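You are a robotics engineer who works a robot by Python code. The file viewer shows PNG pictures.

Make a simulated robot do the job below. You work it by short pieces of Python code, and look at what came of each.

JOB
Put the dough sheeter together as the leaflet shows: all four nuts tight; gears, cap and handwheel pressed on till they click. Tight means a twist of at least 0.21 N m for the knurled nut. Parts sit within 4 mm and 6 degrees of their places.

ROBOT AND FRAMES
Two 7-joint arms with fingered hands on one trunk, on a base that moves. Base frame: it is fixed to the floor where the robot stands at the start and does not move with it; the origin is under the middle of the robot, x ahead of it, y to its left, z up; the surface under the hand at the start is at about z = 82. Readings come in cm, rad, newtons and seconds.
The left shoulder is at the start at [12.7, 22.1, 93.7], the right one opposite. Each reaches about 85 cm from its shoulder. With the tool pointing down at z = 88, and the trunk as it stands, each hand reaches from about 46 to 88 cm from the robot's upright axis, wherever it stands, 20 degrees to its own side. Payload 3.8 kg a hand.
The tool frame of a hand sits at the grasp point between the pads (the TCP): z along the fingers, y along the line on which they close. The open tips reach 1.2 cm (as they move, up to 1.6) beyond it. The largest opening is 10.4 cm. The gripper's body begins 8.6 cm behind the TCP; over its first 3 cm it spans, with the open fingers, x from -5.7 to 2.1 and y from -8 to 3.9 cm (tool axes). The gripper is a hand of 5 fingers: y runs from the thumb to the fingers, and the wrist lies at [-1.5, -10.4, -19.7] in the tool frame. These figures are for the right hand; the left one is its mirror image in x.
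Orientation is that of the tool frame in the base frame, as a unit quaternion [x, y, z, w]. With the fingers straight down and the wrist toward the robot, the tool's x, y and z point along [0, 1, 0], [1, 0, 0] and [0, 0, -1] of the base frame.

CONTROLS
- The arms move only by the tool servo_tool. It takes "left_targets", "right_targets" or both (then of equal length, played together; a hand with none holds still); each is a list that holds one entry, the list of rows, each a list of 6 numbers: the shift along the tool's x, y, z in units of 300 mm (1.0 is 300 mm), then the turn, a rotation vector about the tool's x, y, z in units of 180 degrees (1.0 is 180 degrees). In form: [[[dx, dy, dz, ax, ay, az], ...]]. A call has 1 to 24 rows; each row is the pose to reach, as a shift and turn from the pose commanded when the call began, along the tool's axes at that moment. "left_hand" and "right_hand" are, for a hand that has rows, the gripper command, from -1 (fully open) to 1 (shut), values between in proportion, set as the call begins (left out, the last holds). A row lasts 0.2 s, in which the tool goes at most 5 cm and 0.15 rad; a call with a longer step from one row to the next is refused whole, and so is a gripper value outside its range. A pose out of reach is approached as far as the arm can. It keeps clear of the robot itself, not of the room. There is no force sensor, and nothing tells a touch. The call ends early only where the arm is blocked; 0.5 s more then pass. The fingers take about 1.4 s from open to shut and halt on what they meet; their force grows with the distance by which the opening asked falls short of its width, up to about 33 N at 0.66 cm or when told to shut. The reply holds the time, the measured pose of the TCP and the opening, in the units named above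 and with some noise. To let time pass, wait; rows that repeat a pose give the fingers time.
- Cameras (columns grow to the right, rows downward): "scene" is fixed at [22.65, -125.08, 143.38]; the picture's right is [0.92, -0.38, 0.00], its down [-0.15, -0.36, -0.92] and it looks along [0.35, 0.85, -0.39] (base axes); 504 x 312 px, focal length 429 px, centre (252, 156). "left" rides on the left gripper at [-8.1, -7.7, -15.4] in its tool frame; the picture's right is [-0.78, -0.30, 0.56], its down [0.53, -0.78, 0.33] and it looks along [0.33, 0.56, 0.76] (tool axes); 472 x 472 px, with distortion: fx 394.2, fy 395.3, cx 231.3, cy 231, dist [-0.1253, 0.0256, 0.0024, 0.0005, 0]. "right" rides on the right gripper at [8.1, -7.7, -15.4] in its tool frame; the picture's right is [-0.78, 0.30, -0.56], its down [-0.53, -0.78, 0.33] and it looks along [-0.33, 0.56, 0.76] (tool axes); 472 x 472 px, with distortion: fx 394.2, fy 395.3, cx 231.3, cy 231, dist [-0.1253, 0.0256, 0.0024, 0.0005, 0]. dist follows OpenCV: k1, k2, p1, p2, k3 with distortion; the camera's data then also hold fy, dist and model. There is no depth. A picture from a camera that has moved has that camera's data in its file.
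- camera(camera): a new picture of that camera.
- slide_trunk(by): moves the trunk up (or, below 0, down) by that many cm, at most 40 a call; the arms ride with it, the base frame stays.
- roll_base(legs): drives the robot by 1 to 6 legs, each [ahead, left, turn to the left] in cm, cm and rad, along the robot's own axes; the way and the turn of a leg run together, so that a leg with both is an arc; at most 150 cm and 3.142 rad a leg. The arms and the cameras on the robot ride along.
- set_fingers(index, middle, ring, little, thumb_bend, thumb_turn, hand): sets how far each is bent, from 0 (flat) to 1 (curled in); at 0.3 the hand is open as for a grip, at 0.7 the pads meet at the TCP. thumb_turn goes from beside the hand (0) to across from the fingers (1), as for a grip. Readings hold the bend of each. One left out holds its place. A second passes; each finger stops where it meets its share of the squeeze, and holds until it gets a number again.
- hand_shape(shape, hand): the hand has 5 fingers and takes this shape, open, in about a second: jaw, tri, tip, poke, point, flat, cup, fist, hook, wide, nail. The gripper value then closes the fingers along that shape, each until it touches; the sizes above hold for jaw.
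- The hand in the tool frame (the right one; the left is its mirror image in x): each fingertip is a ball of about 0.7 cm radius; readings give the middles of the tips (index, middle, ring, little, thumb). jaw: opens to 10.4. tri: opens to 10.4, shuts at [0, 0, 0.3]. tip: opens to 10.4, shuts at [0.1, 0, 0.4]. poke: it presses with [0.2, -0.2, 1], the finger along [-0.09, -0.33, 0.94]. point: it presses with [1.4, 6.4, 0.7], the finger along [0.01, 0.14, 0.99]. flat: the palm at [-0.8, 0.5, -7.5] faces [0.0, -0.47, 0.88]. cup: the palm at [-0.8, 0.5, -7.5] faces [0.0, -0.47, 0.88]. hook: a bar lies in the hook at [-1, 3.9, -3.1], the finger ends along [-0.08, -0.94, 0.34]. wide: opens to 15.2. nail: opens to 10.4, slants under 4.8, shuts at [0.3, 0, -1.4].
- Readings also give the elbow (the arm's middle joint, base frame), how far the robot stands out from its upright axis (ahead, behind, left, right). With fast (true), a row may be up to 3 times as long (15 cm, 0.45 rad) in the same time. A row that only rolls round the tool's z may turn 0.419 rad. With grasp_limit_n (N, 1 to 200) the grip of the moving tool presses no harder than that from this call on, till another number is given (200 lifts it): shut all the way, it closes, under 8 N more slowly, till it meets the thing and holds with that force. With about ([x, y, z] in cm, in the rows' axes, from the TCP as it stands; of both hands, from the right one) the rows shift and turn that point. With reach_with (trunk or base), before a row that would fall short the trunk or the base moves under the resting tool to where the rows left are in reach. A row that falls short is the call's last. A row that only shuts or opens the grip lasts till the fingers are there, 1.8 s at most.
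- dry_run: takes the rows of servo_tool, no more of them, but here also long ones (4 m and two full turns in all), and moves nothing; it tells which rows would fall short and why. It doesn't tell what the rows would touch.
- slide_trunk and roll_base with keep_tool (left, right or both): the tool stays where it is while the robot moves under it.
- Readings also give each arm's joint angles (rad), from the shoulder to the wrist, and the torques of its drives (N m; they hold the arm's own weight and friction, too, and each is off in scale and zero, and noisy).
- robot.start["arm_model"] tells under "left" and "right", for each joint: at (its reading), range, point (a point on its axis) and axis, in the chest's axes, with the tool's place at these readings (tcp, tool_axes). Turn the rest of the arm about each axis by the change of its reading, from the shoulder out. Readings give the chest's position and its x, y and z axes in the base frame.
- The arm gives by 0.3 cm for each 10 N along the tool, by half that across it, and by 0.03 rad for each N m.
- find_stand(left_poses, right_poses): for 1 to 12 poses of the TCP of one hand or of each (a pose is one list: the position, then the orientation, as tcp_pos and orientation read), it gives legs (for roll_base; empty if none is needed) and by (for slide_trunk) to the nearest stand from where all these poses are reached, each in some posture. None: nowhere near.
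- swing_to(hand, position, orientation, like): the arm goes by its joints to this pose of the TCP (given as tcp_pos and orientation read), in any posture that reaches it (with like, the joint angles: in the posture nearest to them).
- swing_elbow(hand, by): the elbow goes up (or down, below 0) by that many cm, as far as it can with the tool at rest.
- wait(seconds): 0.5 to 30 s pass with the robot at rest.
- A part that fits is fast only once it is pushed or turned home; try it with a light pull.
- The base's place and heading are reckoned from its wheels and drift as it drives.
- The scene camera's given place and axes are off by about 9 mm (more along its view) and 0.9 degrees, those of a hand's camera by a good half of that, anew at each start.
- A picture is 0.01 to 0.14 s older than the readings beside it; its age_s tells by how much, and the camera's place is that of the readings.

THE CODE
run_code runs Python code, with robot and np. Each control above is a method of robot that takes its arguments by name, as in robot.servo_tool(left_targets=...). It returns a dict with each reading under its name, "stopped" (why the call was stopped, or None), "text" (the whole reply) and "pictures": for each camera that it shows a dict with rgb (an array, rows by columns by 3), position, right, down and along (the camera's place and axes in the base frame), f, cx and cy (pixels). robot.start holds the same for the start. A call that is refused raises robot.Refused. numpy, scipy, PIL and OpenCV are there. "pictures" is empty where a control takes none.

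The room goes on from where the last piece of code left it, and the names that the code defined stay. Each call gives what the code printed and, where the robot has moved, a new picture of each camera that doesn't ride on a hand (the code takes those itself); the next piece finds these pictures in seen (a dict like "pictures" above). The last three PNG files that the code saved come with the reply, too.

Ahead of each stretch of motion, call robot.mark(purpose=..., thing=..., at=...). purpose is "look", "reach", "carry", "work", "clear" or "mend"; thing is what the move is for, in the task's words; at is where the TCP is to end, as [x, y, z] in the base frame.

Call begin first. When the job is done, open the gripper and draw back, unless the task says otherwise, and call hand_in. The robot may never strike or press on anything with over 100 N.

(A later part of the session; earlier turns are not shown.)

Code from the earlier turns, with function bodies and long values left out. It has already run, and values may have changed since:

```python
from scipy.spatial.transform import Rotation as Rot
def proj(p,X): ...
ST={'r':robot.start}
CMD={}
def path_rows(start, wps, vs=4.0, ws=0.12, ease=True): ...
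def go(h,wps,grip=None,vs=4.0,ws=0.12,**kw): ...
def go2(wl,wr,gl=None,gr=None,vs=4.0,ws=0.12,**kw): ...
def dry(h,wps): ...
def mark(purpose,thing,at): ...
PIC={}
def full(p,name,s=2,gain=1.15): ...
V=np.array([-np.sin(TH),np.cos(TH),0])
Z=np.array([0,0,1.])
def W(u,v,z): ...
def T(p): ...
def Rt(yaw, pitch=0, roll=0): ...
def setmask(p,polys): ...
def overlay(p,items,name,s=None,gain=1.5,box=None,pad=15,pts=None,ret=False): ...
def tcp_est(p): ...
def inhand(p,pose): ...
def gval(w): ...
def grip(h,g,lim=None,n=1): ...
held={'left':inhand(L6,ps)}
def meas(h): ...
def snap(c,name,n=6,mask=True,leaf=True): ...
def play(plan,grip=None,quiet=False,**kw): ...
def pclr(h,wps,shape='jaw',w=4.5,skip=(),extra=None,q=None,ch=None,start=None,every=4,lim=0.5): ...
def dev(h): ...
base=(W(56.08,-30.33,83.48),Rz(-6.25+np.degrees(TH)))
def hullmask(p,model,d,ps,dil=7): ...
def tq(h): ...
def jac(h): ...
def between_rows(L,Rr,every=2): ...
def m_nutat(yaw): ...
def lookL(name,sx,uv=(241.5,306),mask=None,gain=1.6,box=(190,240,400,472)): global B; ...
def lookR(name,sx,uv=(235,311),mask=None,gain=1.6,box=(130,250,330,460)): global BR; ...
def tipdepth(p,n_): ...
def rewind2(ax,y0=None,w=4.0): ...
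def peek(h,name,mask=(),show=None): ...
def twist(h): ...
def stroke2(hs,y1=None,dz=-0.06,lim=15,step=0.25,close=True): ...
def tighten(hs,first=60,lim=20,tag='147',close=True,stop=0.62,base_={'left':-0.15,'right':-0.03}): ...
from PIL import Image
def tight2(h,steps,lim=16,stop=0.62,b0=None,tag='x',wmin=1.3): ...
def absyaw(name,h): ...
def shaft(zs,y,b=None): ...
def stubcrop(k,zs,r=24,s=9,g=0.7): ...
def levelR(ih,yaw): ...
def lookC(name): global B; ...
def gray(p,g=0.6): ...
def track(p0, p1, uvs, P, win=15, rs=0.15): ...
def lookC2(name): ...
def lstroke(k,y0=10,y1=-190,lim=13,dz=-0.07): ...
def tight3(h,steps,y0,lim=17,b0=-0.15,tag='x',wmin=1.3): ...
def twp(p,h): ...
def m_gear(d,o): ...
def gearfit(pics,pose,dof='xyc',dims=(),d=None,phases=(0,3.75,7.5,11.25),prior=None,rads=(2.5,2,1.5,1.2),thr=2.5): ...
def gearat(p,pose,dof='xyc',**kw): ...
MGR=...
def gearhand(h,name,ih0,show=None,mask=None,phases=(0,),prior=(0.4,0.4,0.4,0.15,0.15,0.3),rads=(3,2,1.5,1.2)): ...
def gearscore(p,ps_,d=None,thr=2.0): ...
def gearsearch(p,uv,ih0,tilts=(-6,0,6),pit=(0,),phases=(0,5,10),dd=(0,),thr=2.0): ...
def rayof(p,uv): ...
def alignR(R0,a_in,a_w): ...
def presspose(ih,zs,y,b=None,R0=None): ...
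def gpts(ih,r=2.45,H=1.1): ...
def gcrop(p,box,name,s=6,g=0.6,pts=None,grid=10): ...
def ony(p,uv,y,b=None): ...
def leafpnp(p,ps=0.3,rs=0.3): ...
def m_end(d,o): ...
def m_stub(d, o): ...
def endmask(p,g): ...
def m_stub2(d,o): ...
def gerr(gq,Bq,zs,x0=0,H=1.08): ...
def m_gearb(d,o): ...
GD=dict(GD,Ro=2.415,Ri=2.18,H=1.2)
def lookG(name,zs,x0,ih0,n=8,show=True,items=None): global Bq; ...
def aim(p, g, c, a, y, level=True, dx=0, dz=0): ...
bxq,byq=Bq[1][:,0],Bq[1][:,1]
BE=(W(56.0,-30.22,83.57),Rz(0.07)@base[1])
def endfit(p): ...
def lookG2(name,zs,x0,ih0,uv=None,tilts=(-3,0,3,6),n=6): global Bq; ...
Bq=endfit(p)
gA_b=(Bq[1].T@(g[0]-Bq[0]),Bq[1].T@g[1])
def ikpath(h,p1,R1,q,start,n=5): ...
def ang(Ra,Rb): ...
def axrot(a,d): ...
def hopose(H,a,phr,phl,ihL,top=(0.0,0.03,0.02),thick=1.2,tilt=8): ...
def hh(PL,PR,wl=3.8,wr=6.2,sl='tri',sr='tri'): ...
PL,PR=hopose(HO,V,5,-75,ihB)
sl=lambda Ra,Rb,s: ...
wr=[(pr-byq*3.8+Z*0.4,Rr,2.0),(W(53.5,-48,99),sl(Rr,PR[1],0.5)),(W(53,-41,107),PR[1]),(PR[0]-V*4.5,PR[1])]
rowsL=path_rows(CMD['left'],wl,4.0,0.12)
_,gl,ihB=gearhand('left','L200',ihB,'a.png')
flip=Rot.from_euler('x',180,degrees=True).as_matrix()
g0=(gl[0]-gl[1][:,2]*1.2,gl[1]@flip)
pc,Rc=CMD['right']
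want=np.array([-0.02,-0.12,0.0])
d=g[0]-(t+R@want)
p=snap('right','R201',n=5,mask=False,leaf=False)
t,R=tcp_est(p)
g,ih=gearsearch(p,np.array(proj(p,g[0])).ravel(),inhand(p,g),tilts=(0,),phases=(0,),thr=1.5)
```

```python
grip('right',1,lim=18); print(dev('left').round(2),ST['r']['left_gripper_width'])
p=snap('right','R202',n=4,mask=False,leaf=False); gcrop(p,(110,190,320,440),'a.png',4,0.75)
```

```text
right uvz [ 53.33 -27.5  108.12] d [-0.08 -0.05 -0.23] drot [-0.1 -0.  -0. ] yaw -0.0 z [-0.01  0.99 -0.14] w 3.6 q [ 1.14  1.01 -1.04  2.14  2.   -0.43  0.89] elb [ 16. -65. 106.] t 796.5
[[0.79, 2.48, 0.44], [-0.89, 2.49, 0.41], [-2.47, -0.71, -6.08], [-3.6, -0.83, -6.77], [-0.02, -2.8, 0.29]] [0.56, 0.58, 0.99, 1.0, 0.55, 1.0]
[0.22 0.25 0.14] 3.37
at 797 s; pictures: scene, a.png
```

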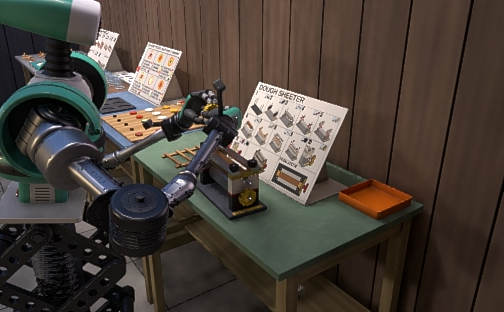

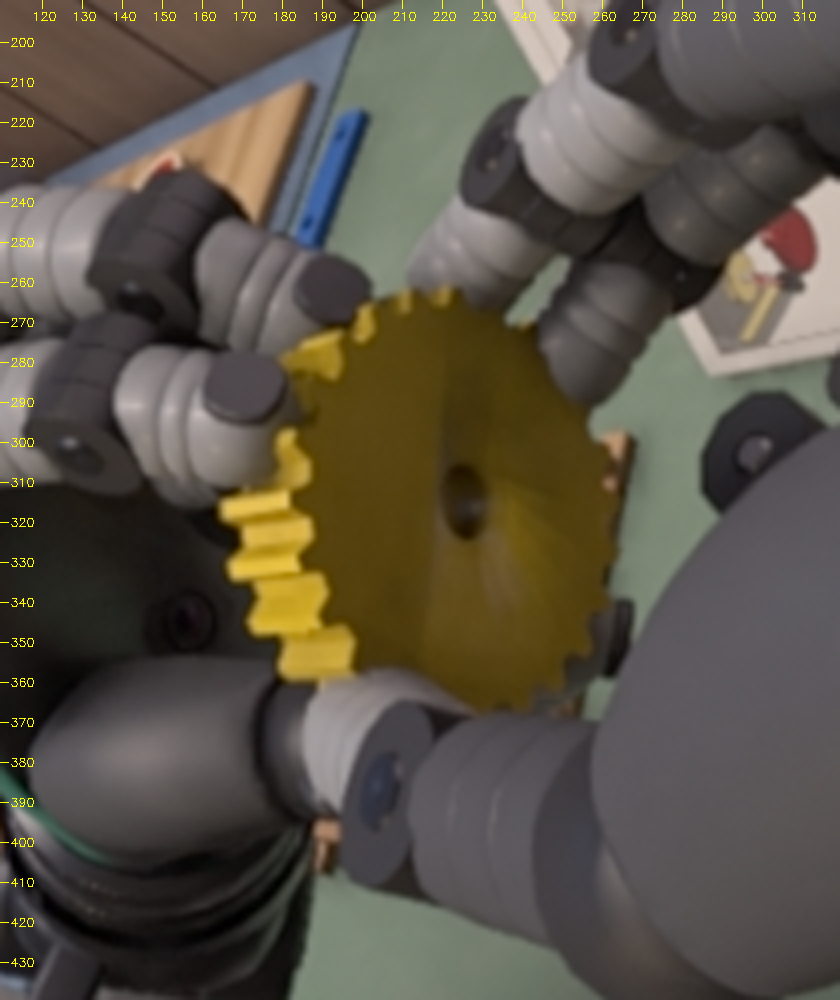

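```python
mark('clear','second gear (left hand lets go)',PL[0]+V*4)
play({'left':[CMD['left']]},{'left':gval(6.2)}); 
p,g,ihG=gearhand('right','R203',ih,'a.png'); held['right']=ihG; held.pop('left',None)
def toothphase(Rg):
    # angle (deg, about the base's -y axis.. measured from +z toward +x) of the teeth, mod 15
    x=Rg[:,0]; return np.degrees(np.arctan2(x[0],x[2]))%15
phA=toothphase(gA_b[1]); print('phase A',phA)
def meshR(ih,R0,b):
    R=alignR(R0,ih[1][:,2],-b[1][:,1]); ph=toothphase(b[1].T@R@ih[1])
    # A's tooth at +phA from straight up lies at x=+r*sin(phA); B needs a gap there: gap at 180-phA, tooth at 180-phA+7.5
    want=(180-phA+7.5)%15; d=(want-ph+7.5)%15-7.5; R2=axrot(b[1][:,1],d)@R; print('turn',d,toothphase(b[1].T@R2@ih[1]),want); return R2
RU=meshR(ihG,Rt(-6.25,0,81),BE)
PU=(shaft(8.66,-13.64-1.2-1.6,BE)-RU@ihG[0],RU)
pl,Rl=CMD['left']; pr,Rr=CMD['right']; RW=Rt(-25)
wl=[(pl+V*4,Rl,2.0),(W(60,-12,108),sl(Rl,RW,0.15)),(W(70,0,103),sl(Rl,RW,0.65)),(W(77,1,92),RW)]
wr=[(pr,Rr),(pr-V*3,Rr),(W(53.5,-42,107),Rr),(W(54,-48,99),sl(Rr,RU,0.7)),(PU[0]-byq*0.8+Z*1.0,RU),PU]
qr=pclr('right',wr+[(PU[0]+byq*4.3,RU)],'tri',4.0,extra=gpts(ihG,H=1.2),every=3,skip=('wood',)); ql=pclr('left',wl,'tri',4.5,every=5); dry('left',wl); dry('right',wr+[(PU[0]+byq*4.3,RU)])
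```

```text
left uvz [ 53.38 -26.07 108.32] d [0.22 0.27 0.13] drot [ 0.1  0.  -0.2] yaw 3.2 z [ 0.1  -1.   -0.01] w 6.15 q [-0.04  0.22 -0.1   2.29  2.17 -0.58 -1.27] elb [25. 11. 85.] t 797.9
gear uvz [ 53.29 -27.54 108.27] yaw 0.77 zaxis [ 0.016 -1.    -0.006] {} score 44.8
right pos [ 0.06 -0.11  0.02] x [ 0.47   0.881 -0.056] z [-0.146  0.015 -0.989] w 3.52
phase A 4.949079489455102
turn 0.7599780844985347 2.5509205105449055 2.5509205105448984
[ 53.4 -27.5 108.4] [(7.2, 'nRB', 'palm'), (7.3, 'nRF', 'palm'), (7.4, 'rods', 'palm')] e 0.000 jm 0.37
[ 53.4 -32.4 108.1] [(6.4, 'nRB', 'palm'), (6.5, 'rods', 'palm'), (6.6, 'nRF', 'palm')] e 0.000 jm 0.44
[ 53.5 -38.2 107.5] [(6.1, 'nRB', 'curled'), (6.3, 'nRF', 'curled'), (6.5, 'rods', 'curled')] e 0.000 jm 0.48
[ 53.6 -43.  105.7] [(6.6, 'nRF', 'part'), (6.8, 'rods', 'part'), (6.9, 'nRB', 'tip')] e 0.000 jm 0.38
[ 53.8 -46.  101.7] [(4.7, 'nRF', 'part'), (5.0, 'nRB', 'part'), (5.5, 'rods', 'part')] e 0.000 jm 0.32
[ 54.1 -47.8  97.1] [(5.4, 'nRB', 'part'), (5.5, 'nRF', 'part'), (5.6, 'barB', 'part')] e 0.000 jm 0.28
[ 54.3 -46.6  92.2] [(2.4, 'steel', 'part'), (3.0, 'gA', 'part'), (4.4, 'barB', 'part')] e 0.000 jm 0.28
[ 54.6 -43.8  92.2] [(0.1, 'gA', 'part'), (1.6, 'barB', 'part'), (1.6, 'barF', 'part')] e 0.000 jm 0.32
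[ 54.8 -42.3  92.2] [(-0.1, 'gA', 'part'), (0.2, 'stack', 'part'), (0.3, 'barB', 'part')] e 0.000 jm 0.33
q [ 0.56  1.   -0.7   1.73  2.53 -0.65 -0.1 ]
[ 53.2 -24.3 108.2] [(6.8, 'nLF', 'thumb'), (7.1, 'rods', 'thumb'), (8.2, 'barF', 'thumb')] e 0.000 jm 0.20
[ 57.1 -16.4 108.1] [(8.1, 'nLF', 'tip'), (8.5, 'rods', 'tip'), (8.8, 'nLB', 'tip')] e 0.000 jm 0.18
[ 61.8  -9.8 107.1] [(12.1, 'nLB', 'tip'), (12.9, 'nLF', 'tip'), (12.9, 'rods', 'tip')] e 0.000 jm 0.23
[ 66.4  -4.4 104.8] [(12.6, 'leaflet', 'tip'), (15.2, 'wedge', 'tip'), (17.2, 'nLB', 'tip')] e 0.000 jm 0.30
[7.090e+01 1.000e-01 1.016e+02] [(8.2, 'leaflet', 'tip'), (14.0, 'wedge', 'tip'), (16.4, 'wheel', 'tip')] e 0.000 jm 0.43
[75.3  0.7 94.8] [(3.8, 'leaflet', 'finger'), (9.3, 'wheel', 'tip'), (11.2, 'table', 'tip')] e 0.000 jm 0.33
[77.  1. 92.] [(3.8, 'leaflet', 'finger'), (6.3, 'wheel', 'tip'), (8.8, 'table', 'tip')] e 0.000 jm 0.29
q [-0.87  1.78  0.89  1.81  1.37 -0.81  0.46]
every row is in reach
left 
every row is in reach
right
at 798 s; pictures: scene, a.png
```

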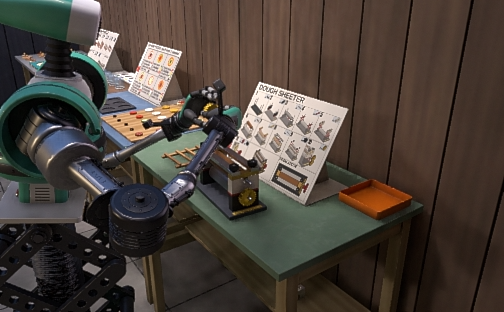

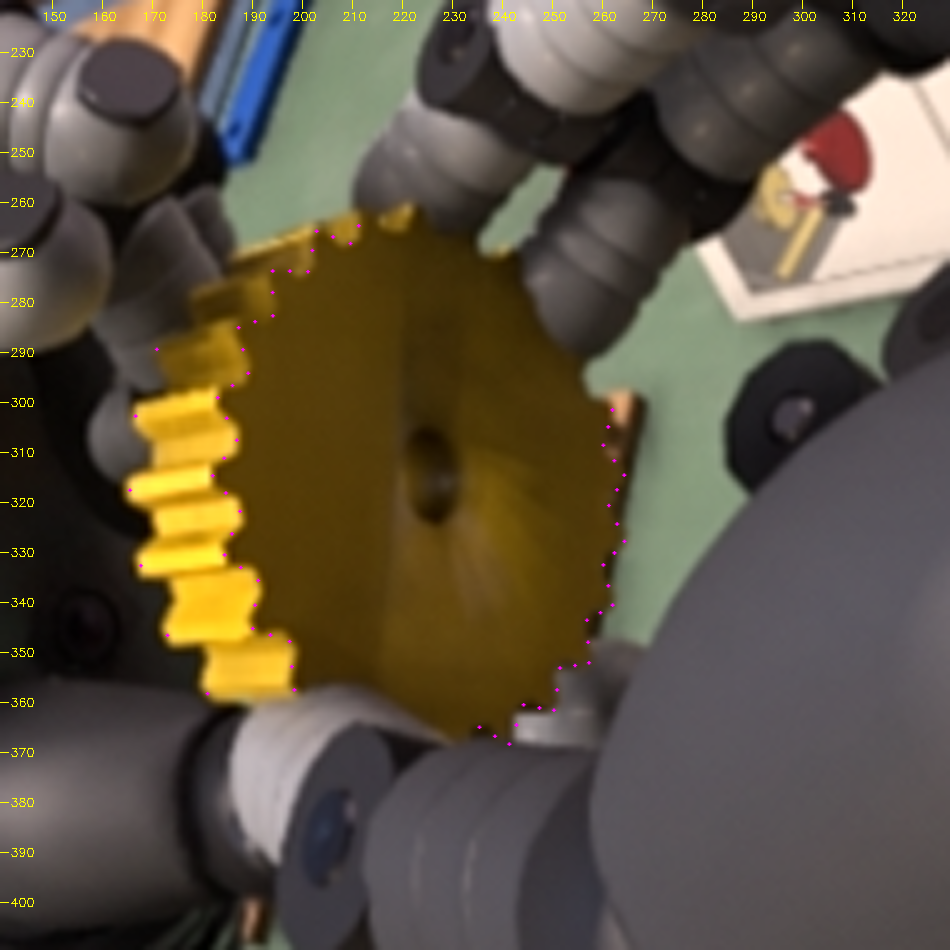

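```python
mark('carry','second gear',shaft(8.66,-15))
wr=[(pr-V*3,Rr,2.0),(W(53.5,-42,107),Rr),(W(54,-48,99),sl(Rr,RU,0.7)),(PU[0]-byq*0.8+Z*1.0,RU,3.0),(PU[0],RU,1.3)]
go2(wl,wr,vs=3.6,ws=0.12)
GEARS=[(BE[0]+BE[1]@gA_b[0],BE[1]@gA_b[1])]
p=snap('right','R204',n=8,mask=False,leaf=False); full(p,'b.png',2,1.5)
pl=snap('left','L204',n=8,mask=False,leaf=False); full(pl,'c.png',2,1.2)
```

```text
left uvz [76.94  1.17 92.21] d [-0.06  0.17  0.21] drot [ 0.1 -0.1 -0.3] yaw -25.3 z [ 0.  0. -1.] w 6.21 q [-0.81  1.78  0.84  1.81  1.39 -0.81  0.45] elb [ 43.  28. 117.] t 802.3
right uvz [ 54.34 -46.53  92.42] d [-0.    0.07  0.25] drot [ 0.  -0.1 -0.1] yaw -7.2 z [ 0.12  0.98 -0.15] w 3.53 q [ 0.48  0.97 -0.53  1.66  2.46 -0.79 -0.05] elb [  9. -62.  98.] t 802.3
at 802 s; pictures: scene, b.png, c.png
```

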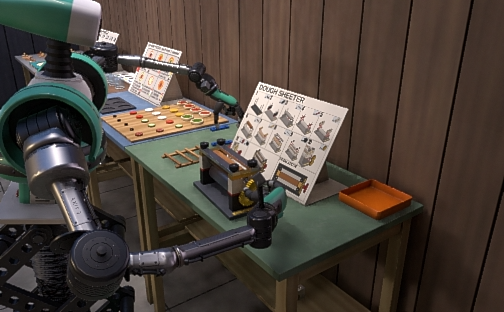

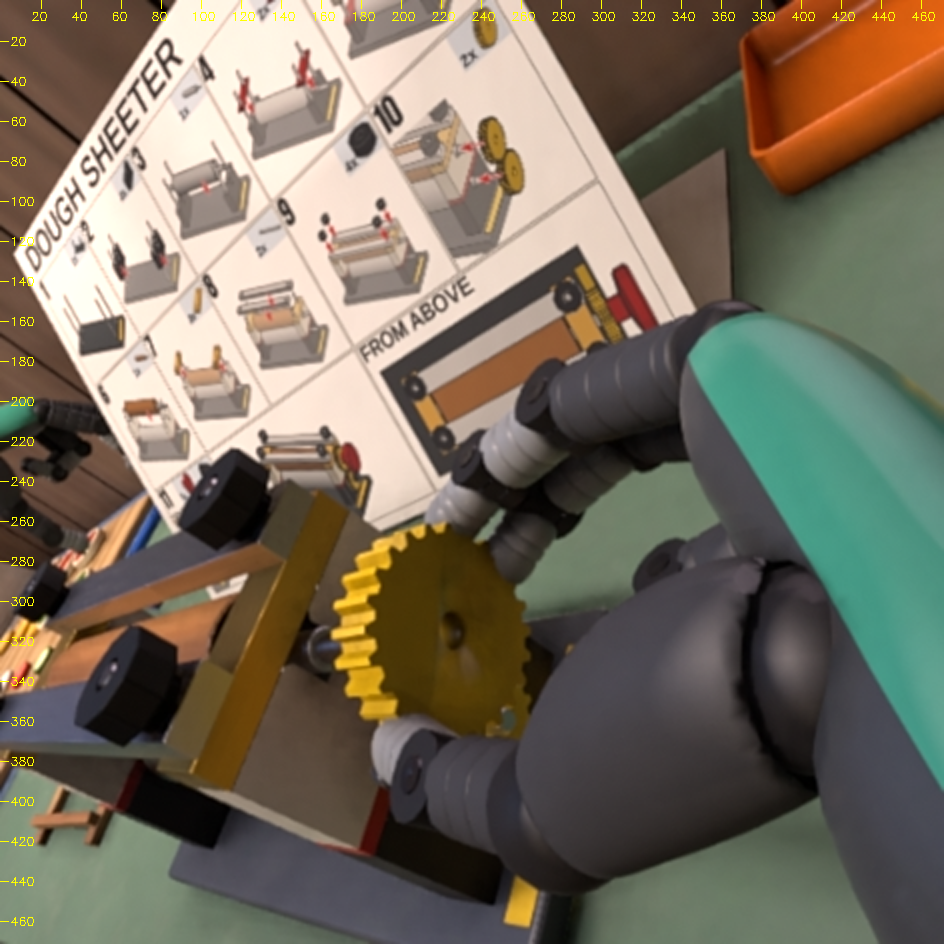

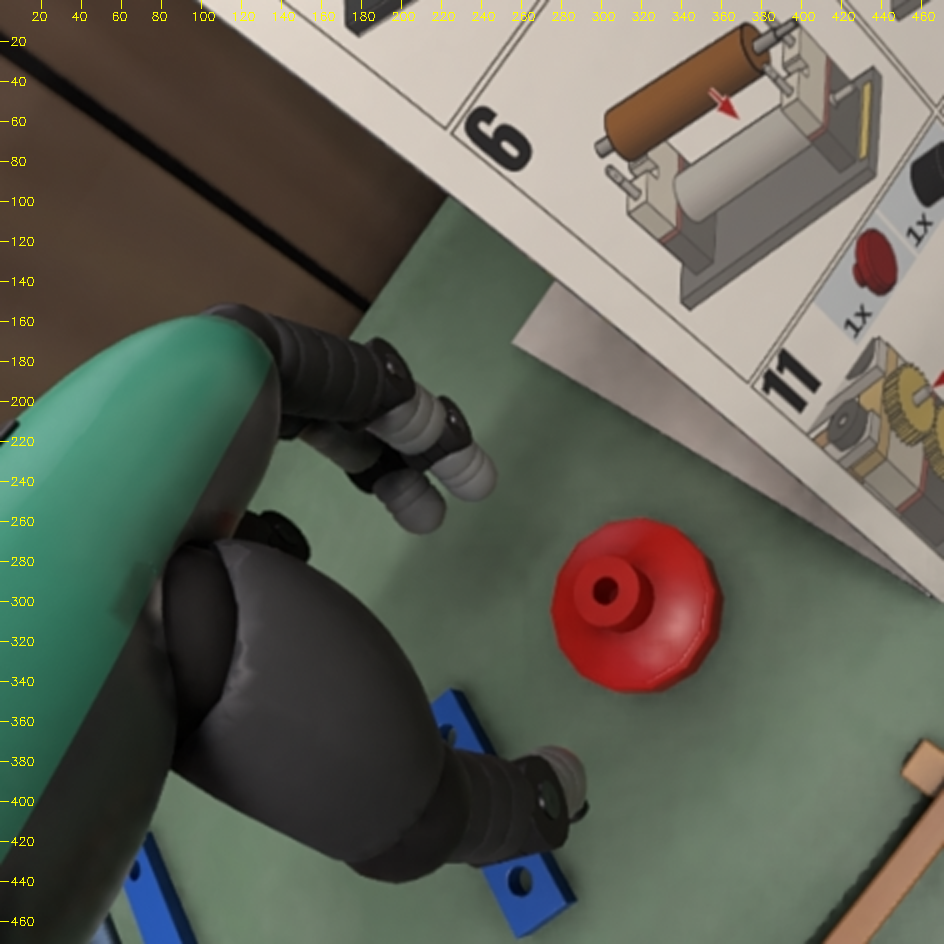

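```python
p9=PIC['R199']; endmask(p9,GEARS[0]); setmask(p9,MGR); p9['mask']=p9['mask']|hullmask(p9,m_gear,GD,GEARS[0],5); B9=endfit(p9)
setmask(p9,[]); X=lambda y,x0,z:B9[0]+B9[1]@np.array([x0,y,z])
t_=np.linspace(0,2*np.pi,20,endpoint=False); ring=lambda y,r,x0=0,z=8.66:np.array([X(y,x0+r*np.cos(a),z+r*np.sin(a)) for a in t_])
gcrop(p9,(105,230,195,290),'b.png',11,0.6,pts=np.vstack([proj(p9,ring(-10.9,0.6)),proj(p9,ring(-13.6,0.39))]),grid=5)
p,g,ihG,c,a=lookG2('R204',8.66,0.0,ihG,tilts=(0,))
```

```text
end uvz [ 55.99 -30.26  83.63] yaw -6.19 zaxis [-0.001  0.001  1.   ] score 65
score 44.0 uvz [ 54.16 -46.52  92.37] yaw -6.89 zaxis [-0.12  -0.993  0.001] | pos [ 0.07 -0.12 -0.  ] x [ 0.465  0.883 -0.064] z [-0.147  0.005 -0.989]
w 3.53 dev [-0.01  0.07  0.25] [[0.81, 2.53, 0.45], [-0.89, 2.49, 0.41]] [0.03, -2.81, 0.29] tq [11.5   4.93  6.66  3.66  0.78  0.2  -0.15]
end uvz [ 55.95 -30.38  83.61] yaw -6.12 zaxis [-0.001  0.001  1.   ] score 36
outer [ -0.061 -16.242   0.096] inner [ -0.044 -15.042   0.095] axis [-0.014 -1.     0.001]
at 802 s; pictures: b.png, a.png
```

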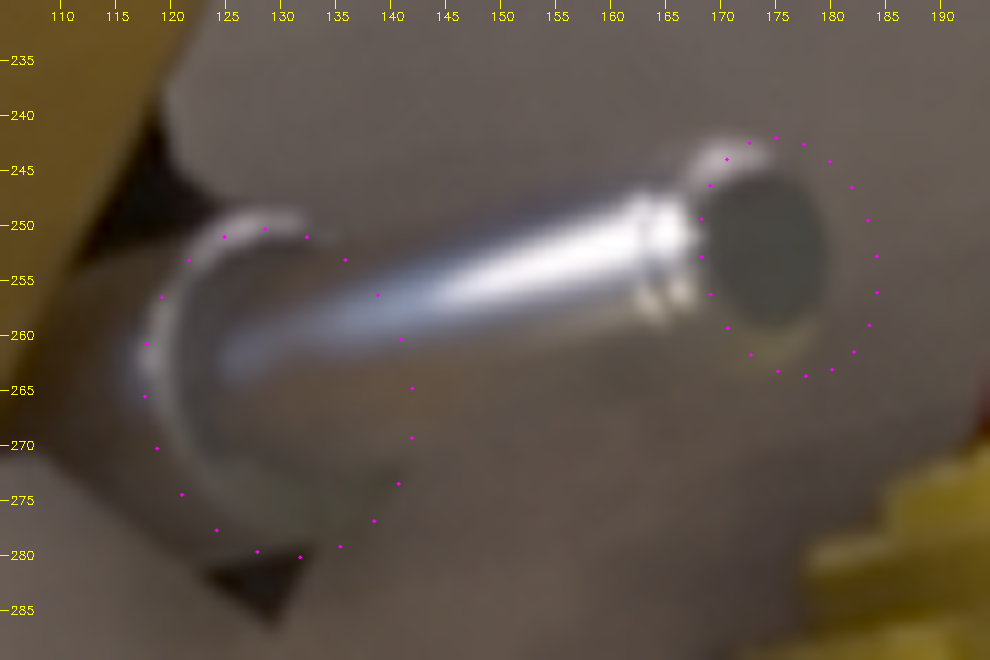

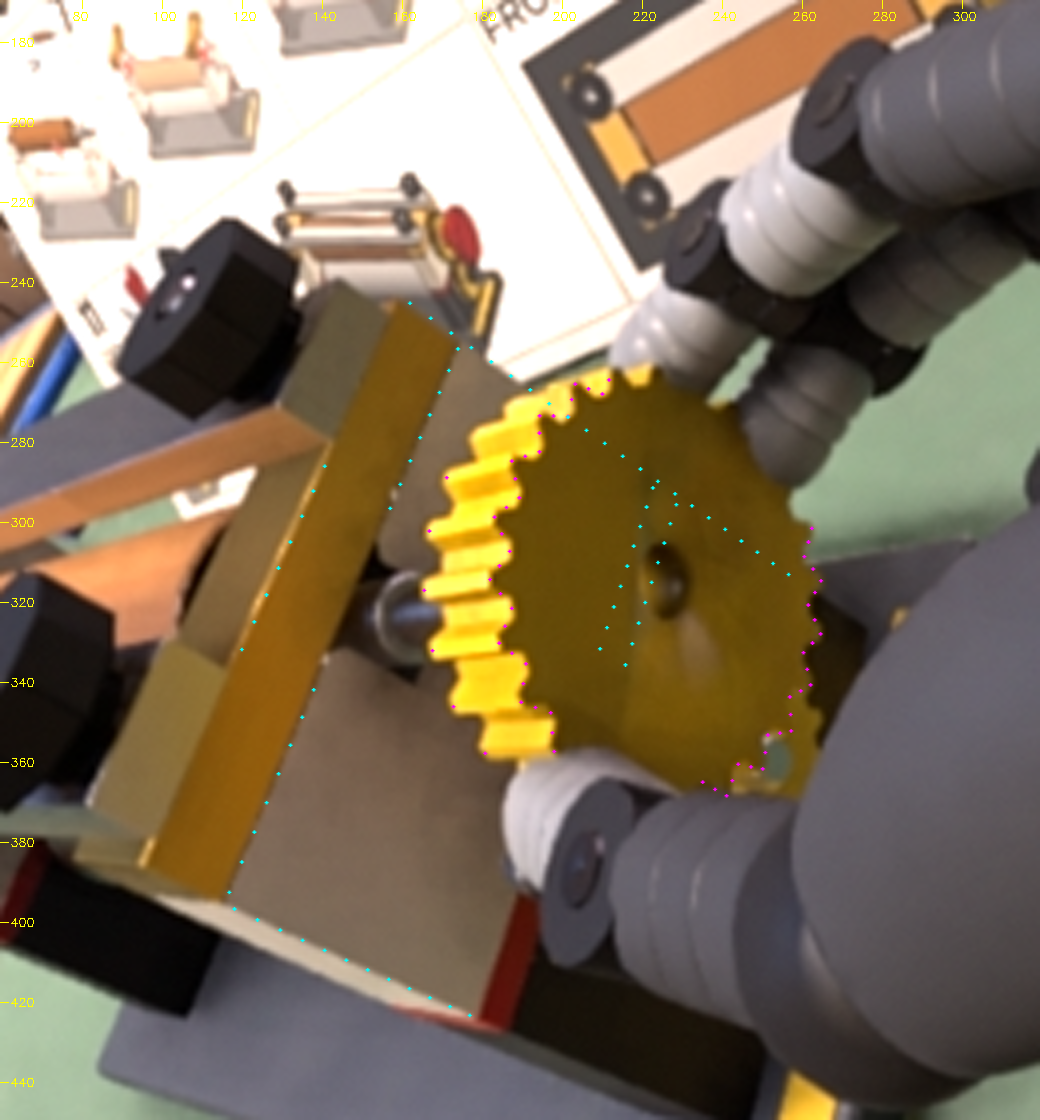

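```python
mark('work','second gear (press on the upper shaft)',shaft(8.66,-12.3))
go('right',[aim(p,g,c,a,-13.55-1.2-0.3,dx=-0.02)+(0.6,)])
p,g,ihG,c,a=lookG2('R205',8.66,0.0,ihG,tilts=(0,)); print('phase',toothphase(Bq[1].T@g[1]))
```

```text
right uvz [ 54.57 -45.43  92.02] d [ 0.06 -0.   -0.05] drot [-0.1 -0.  -0.2] yaw -6.5 z [ 0.11  0.98 -0.15] w 3.53 q [ 0.49  0.96 -0.54  1.66  2.44 -0.79 -0.05] elb [  9. -62.  97.] t 803.1
score 38.2 uvz [ 54.39 -45.3   92.08] yaw -6.41 zaxis [-0.11  -0.994 -0.003] | pos [ 0.07 -0.12 -0.01] x [ 0.464  0.883 -0.067] z [-0.147  0.002 -0.989]
w 3.53 dev [ 0.06  0.   -0.05] [[0.81, 2.53, 0.45], [-0.89, 2.49, 0.41]] [0.03, -2.81, 0.29] tq [10.92  4.91  6.41  4.51  0.81  0.25 -0.1 ]
end uvz [ 56.03 -30.2   83.61] yaw -6.15 zaxis [-0.     0.001  1.   ] score 35
outer [-8.000e-03 -1.519e+01 -2.000e-01] inner [-4.000e-03 -1.399e+01 -1.960e-01] axis [-0.003 -1.    -0.003]
phase 2.8408878946671905
at 803 s; pictures: scene, a.png
```

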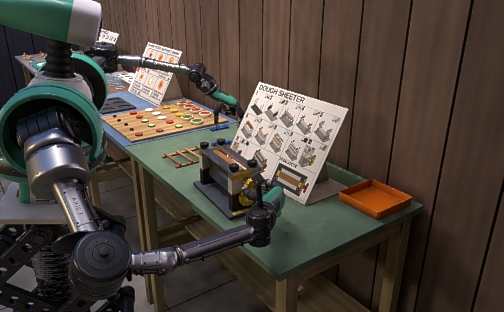

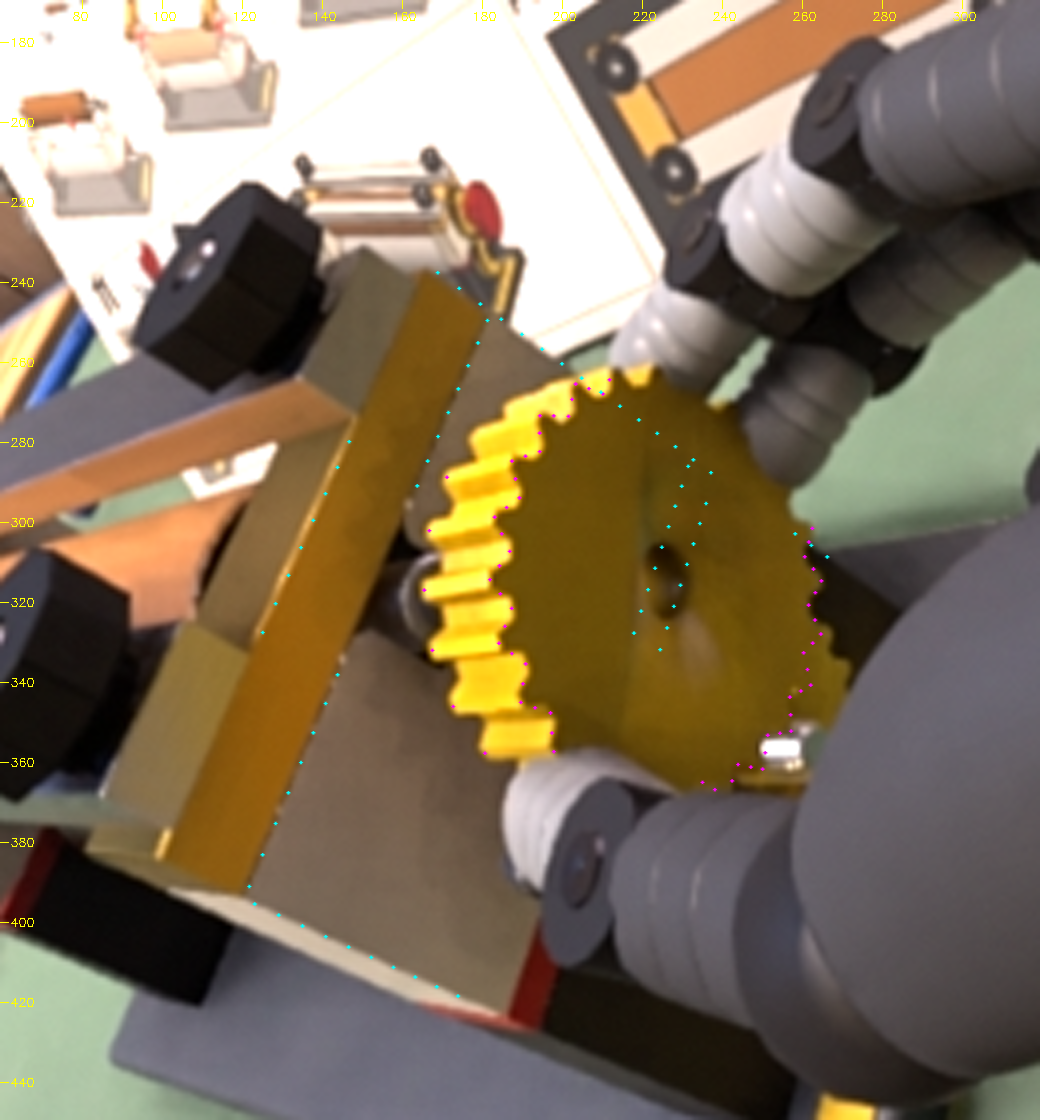

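```python
pc,Rc=CMD['right']; go('right',[(pc+Z*0.17+byq*0.28,Rc,0.5)])
p,g,ihG,c,a=lookG2('R206',8.66,0.0,ihG,tilts=(0,),n=5)
```

```text
right uvz [ 54.47 -45.09  92.14] d [-0.06  0.06 -0.1 ] drot [-0.1 -0.  -0.2] yaw -6.5 z [ 0.11  0.98 -0.15] w 3.53 q [ 0.49  0.96 -0.55  1.67  2.44 -0.78 -0.04] elb [  9. -62.  97.] t 803.8
score 38.1 uvz [ 54.4  -45.15  92.26] yaw -5.82 zaxis [-0.101 -0.995 -0.   ] | pos [ 0.07 -0.14 -0.02] x [ 0.462  0.885 -0.06 ] z [-0.147  0.01  -0.989]
w 3.53 dev [-0.07  0.05 -0.1 ] [[0.81, 2.53, 0.45], [-0.89, 2.49, 0.41]] [0.03, -2.81, 0.29] tq [11.74  4.83  6.25  3.57  0.72  0.14 -0.13]
end uvz [ 55.98 -30.28  83.61] yaw -6.03 zaxis [-0.001  0.001  1.   ] score 31
outer [ 1.0000e-03 -1.4966e+01 -1.9000e-02] inner [-3.0000e-03 -1.3766e+01 -1.8000e-02] axis [ 0.004 -1.    -0.002]
at 804 s; pictures: scene, a.png
```

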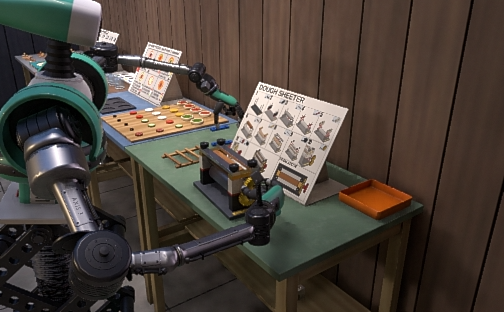

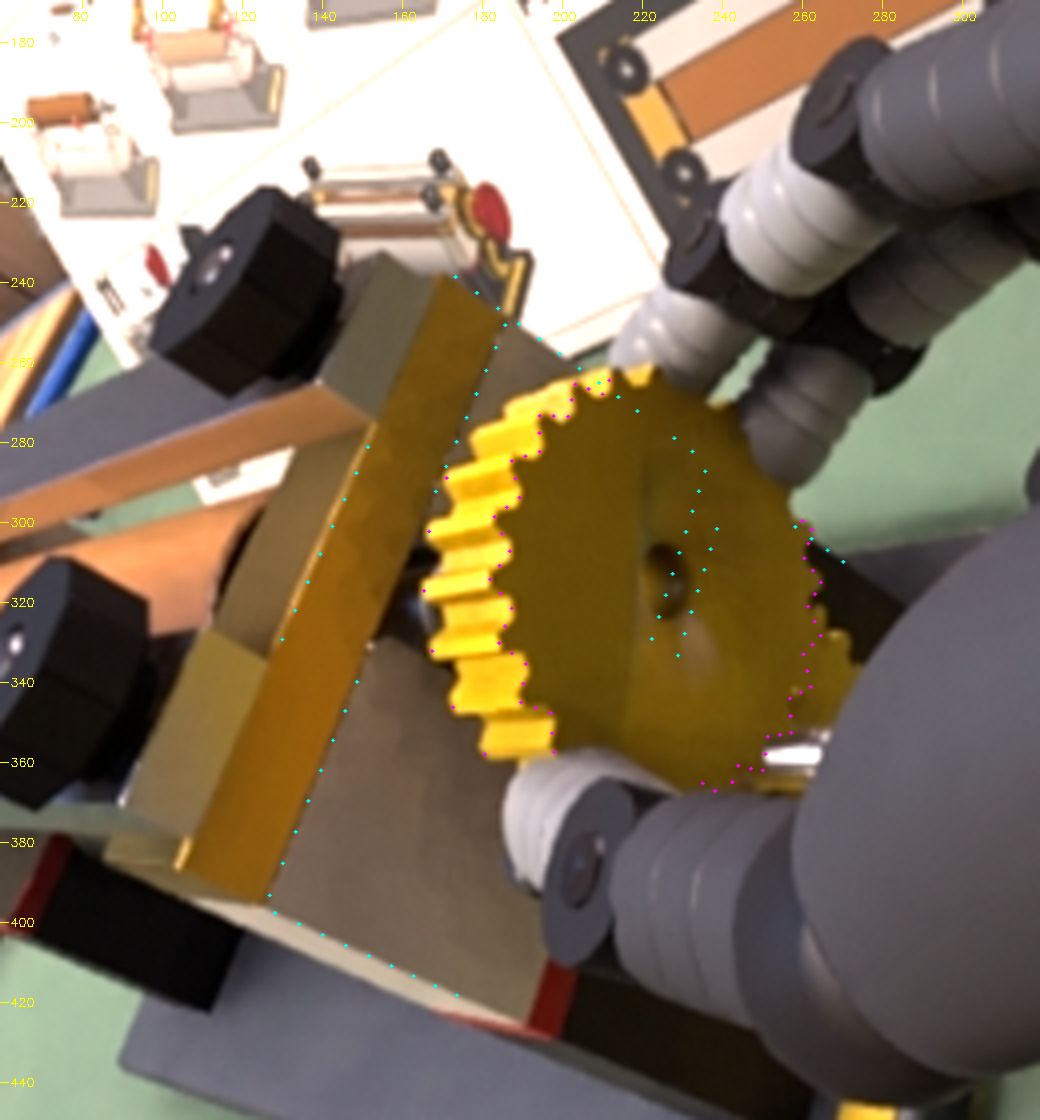

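```python
pc,Rc=CMD['right']; go('right',[(pc+byq*0.9+Z*0.02,Rc,0.3)])
p,g,ihG,c,a=lookG2('R207',8.66,0.0,ihG,tilts=(-3,0,3),n=5)
```

```text
right uvz [ 54.62 -44.3   92.24] d [-0.01 -0.05 -0.02] drot [ 0.1  0.  -0.2] yaw -6.5 z [ 0.11  0.98 -0.14] w 3.17 q [ 0.49  0.95 -0.55  1.69  2.43 -0.76 -0.03] elb [  9. -62.  97.] t 804.9
score 42.6 uvz [ 54.53 -44.33  92.22] yaw -5.47 zaxis [-0.091 -0.996 -0.007] | pos [ 0.14 -0.14 -0.05] x [ 0.494  0.868 -0.057] z [-0.152  0.021 -0.988]
w 3.17 dev [-0.01 -0.05 -0.02] [[0.77, 2.32, 0.42], [-0.85, 2.19, 0.48]] [-0.11, -2.74, 0.24] tq [10.54  4.93  5.65  4.13  0.51  0.19 -0.2 ]
end uvz [ 56.04 -30.28  83.58] yaw -6.13 zaxis [-0.002  0.001  1.   ] score 30
outer [  0.022 -14.146  -0.036] inner [ 4.0000e-03 -1.2946e+01 -2.7000e-02] axis [ 0.016 -1.    -0.008]
at 805 s; pictures: scene, a.png
```

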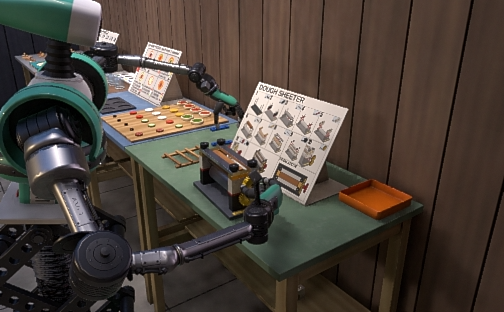

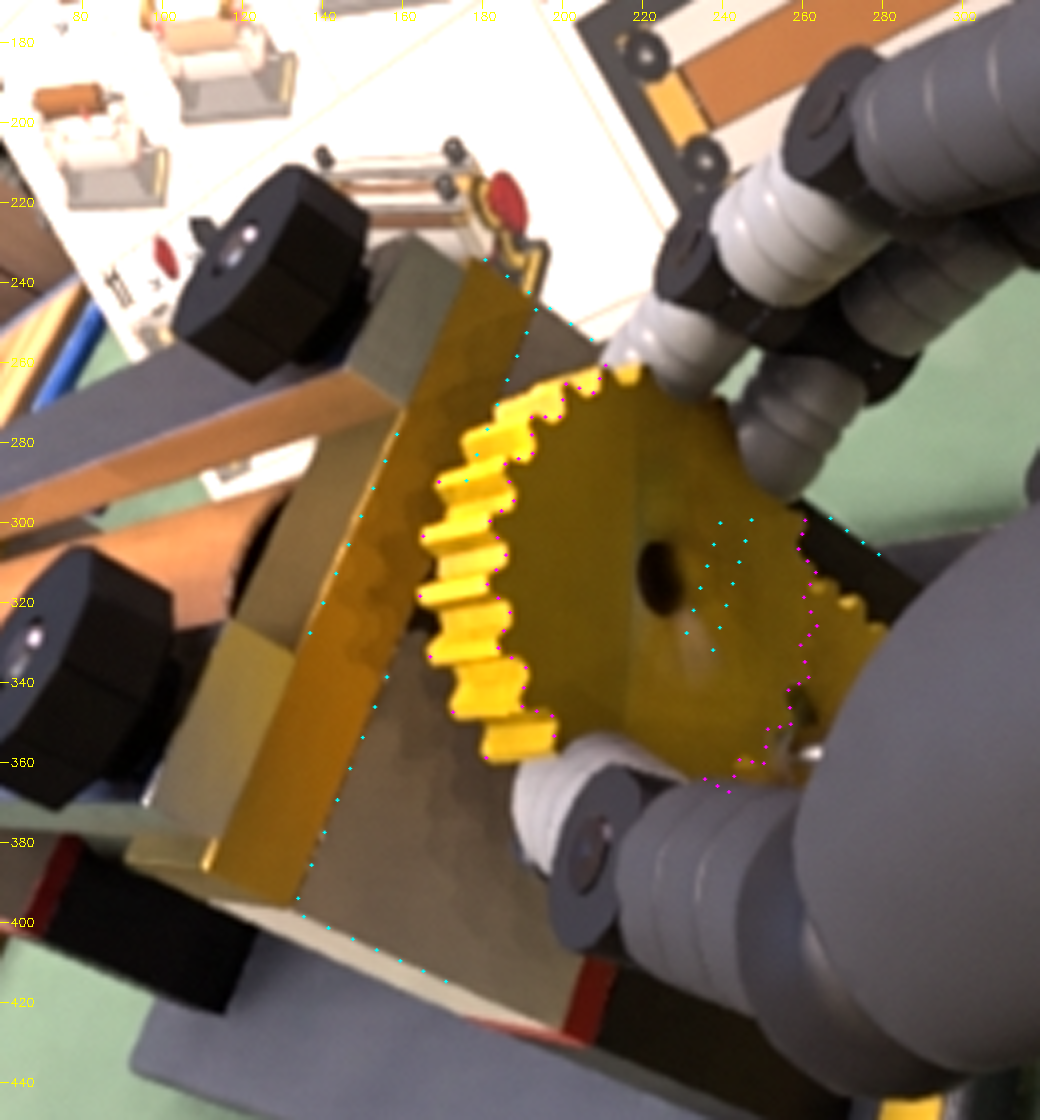

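```python
ph=toothphase(Bq[1].T@g[1]); d=(2.55-ph+7.5)%15-7.5; print(ph,d)
pc,Rc=CMD['right']; t,R=tcp_est(p); dR=axrot(Bq[1][:,1],d); p1=pc+(g[0]+dR@(t-g[0])-t)
go('right',[(p1+byq*0.5,dR@Rc,0.5),(p1+byq*1.75,dR@Rc,0.42)])
p,g,ihG,c,a=lookG2('R208',8.66,0.0,ihG,tilts=(-3,0,3),n=5); print(toothphase(Bq[1].T@g[1]))
```

```text
1.0215774291623916 1.5284225708376091
right uvz [ 54.81 -42.53  92.05] d [-0.   -0.02 -0.21] drot [-0.1 -0.1 -0.3] yaw -6.5 z [ 0.11  0.98 -0.15] w 3.05 q [ 0.5   0.95 -0.59  1.73  2.39 -0.71  0.03] elb [  9. -62.  97.] t 807.0
score 34.2 uvz [ 54.69 -42.68  92.38] yaw -1.76 zaxis [-0.03  -1.    -0.001] | pos [ 0.29 -0.1  -0.14] x [ 0.52   0.854 -0.004] z [-0.145  0.084 -0.986]
w 3.05 dev [-0.   -0.02 -0.21] [[0.74, 2.14, 0.41], [-0.9, 2.07, 0.36]] [-0.05, -2.45, 0.14] tq [12.62  4.97  6.8   4.51  0.84  0.36 -0.06]
end uvz [ 55.65 -30.63  83.84] yaw -6.20 zaxis [0.    0.001 1.   ] score 14
outer [  0.339 -12.089  -0.126] inner [  0.245 -10.893  -0.124] axis [ 0.078 -0.997 -0.001]
1.3372705864820915
at 807 s; pictures: scene, a.png
```

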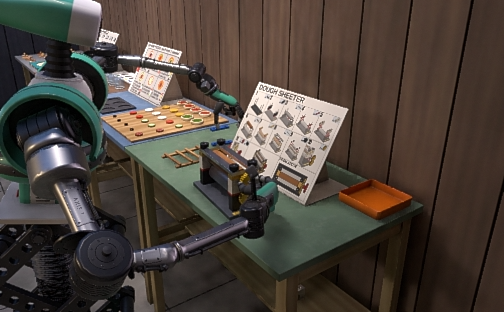

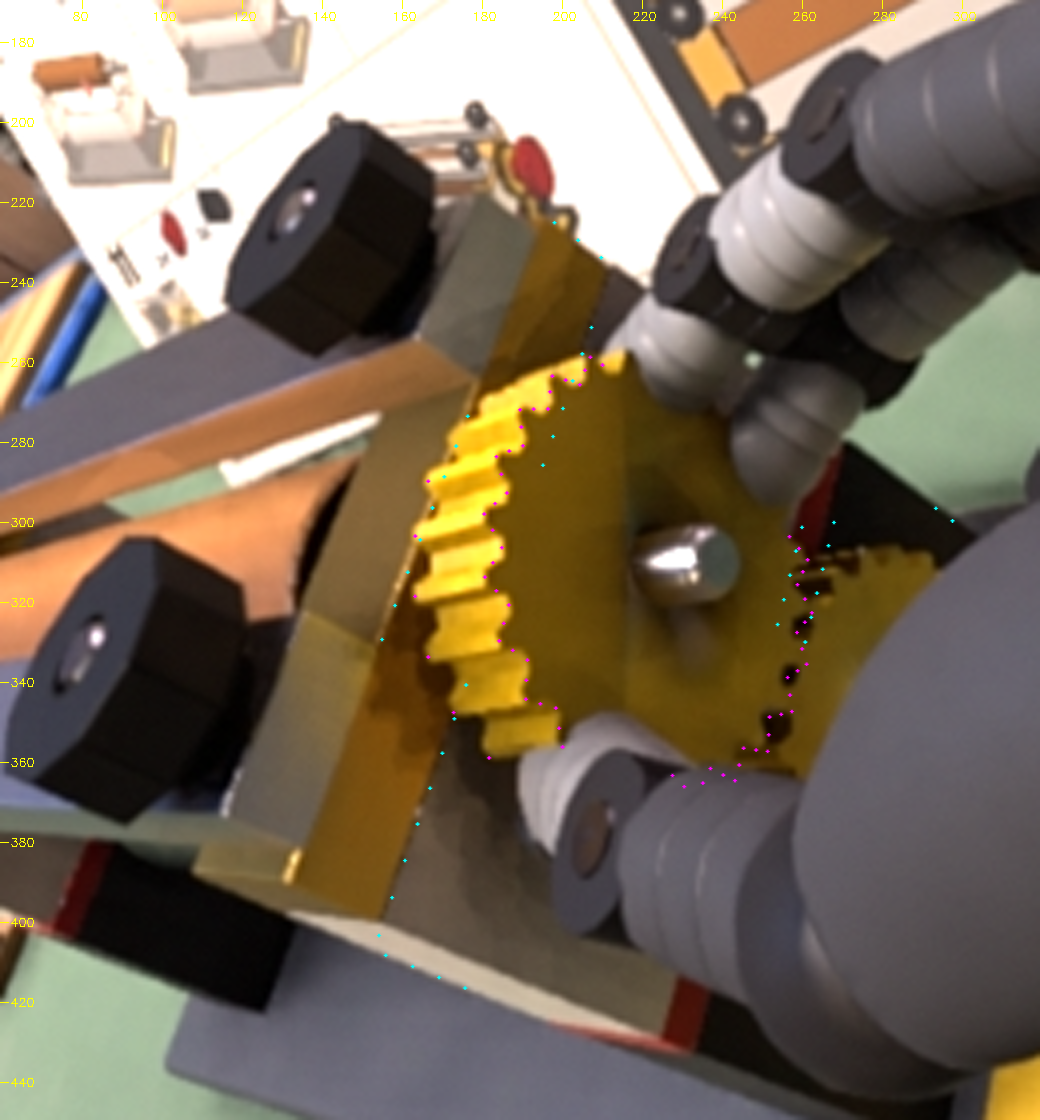

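```python
def lookG3(name,ih0,tilts=(0,),pit=(-3,0,3),n=5,mask=None,box=(130,220,320,420)):
    p=snap('right',name,n=n,mask=False,leaf=False); setmask(p,mask or MGR4); t,R=tcp_est(p)
    g,ih=gearsearch(p,np.array(proj(p,t+R@ih0[0])).ravel(),ih0,tilts=tilts,pit=pit,phases=(0,),thr=1.2)
    print('w',ST['r']['right_gripper_width'],'dev',(base[1].T@(meas('right')[0]-CMD['right'][0])).round(2),ST['r']['right_fingertips'][:2],ST['r']['right_fingertips'][4],'tq',tq('right').round(1))
    c,a=gerr(g,BE,8.66,0,1.2); overlay(p,[(m_gear,GD,g)],'a.png',gain=2.2,box=box,s=5); return p,g,ih,c,a
MGR4=[np.array([(472,140),(330,150),(260,165),(208,240),(216,262),(226,276),(240,280),(243,297),(256,300),(310,290),(268,345),(256,366),(232,362),(210,345),(188,357),(168,405),(200,450),(472,472)])]
pc,Rc=CMD['right']; go('right',[(pc+byq*0.9+Z*0.08,Rc,0.3)])
p,g,ihG,c,a=lookG3('R209',ihG,pit=(-4,-2,0,2,4))
```

```text
right uvz [ 54.85 -42.18  92.39] d [-0.06 -0.56  0.05] drot [-0.2  0.  -0.7] yaw -7.0 z [ 0.11  0.98 -0.15] w 2.89 q [ 0.51  0.95 -0.6   1.75  2.37 -0.69  0.05] elb [  9. -62.  97.] t 808.1
score 48.1 uvz [ 54.99 -42.17  92.44] yaw -3.84 zaxis [-0.056 -0.998 -0.018] | pos [ 0.21 -0.11 -0.09] x [ 0.553  0.832 -0.039] z [-0.166  0.064 -0.984]
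w 2.89 dev [-0.   -0.57  0.05] [[0.74, 2.14, 0.41], [-0.74, 2.17, 0.35]] [-0.03, -2.54, 0.36] tq [12.4  1.4  5.   8.4  1.1 -0.4 -0. ]
outer [  0.286 -11.99    0.207] inner [  0.224 -10.792   0.229] axis [ 0.052 -0.998 -0.018]
at 808 s; pictures: scene, a.png
```

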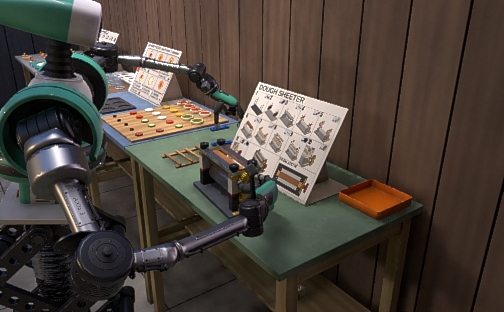

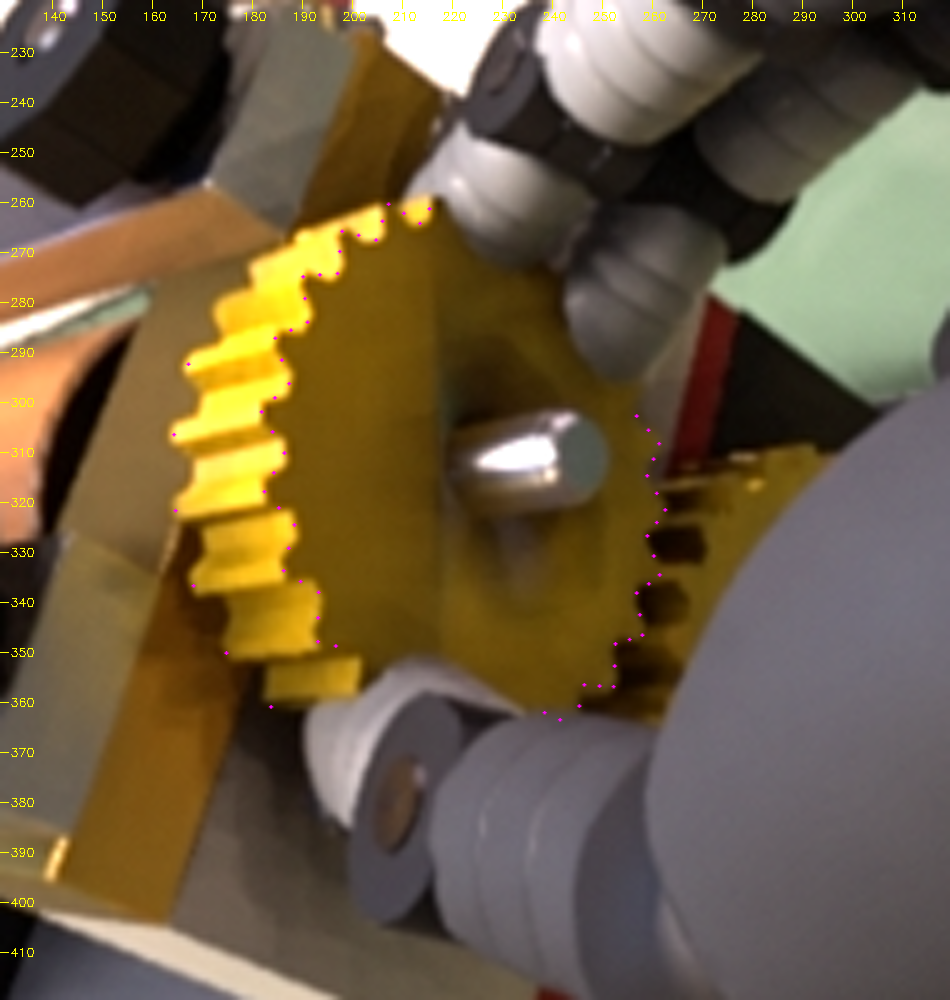

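```python
pc,Rc=CMD['right']; go('right',[(pc-byq*1.2,Rc,0.4)])
p,g,ihG,c,a=lookG3('R210',ihG,pit=(-4,-2,0,2))
ims=[np.asarray(PIC[k]['rgb'])[295:330,205:265] for k in ('R208','R209','R210')]
im=np.vstack(ims); Image.fromarray(np.clip(255*(im/255)**0.6,0,255).astype(np.uint8)).resize((im.shape[1]*9,im.shape[0]*9),Image.BICUBIC).save('b.png')
```

```text
right uvz [ 54.64 -42.81  92.33] d [-0.15  0.   -0.01] drot [-0.3  0.   0. ] yaw -6.2 z [ 0.1   0.98 -0.15] w 2.89 q [ 0.5   0.95 -0.58  1.73  2.38 -0.72  0.03] elb [  9. -62.  97.] t 809.2
score 18.9 uvz [ 54.58 -43.21  92.66] yaw -3.87 zaxis [-0.075 -0.997  0.012] | pos [ 0.4  -0.18 -0.41] x [ 0.579  0.813 -0.053] z [-0.135  0.032 -0.99 ]
w 2.89 dev [-0.15 -0.01 -0.01] [[0.74, 2.14, 0.41], [-0.83, 2.03, 0.4]] [0.08, -2.49, 0.29] tq [12.   5.   7.4  4.2  1.   0.3 -0. ]
outer [-1.2000e-02 -1.3065e+01  4.3200e-01] inner [ -0.051 -11.865   0.419] axis [ 0.033 -0.999  0.012]
at 809 s; pictures: scene, a.png, b.png
```

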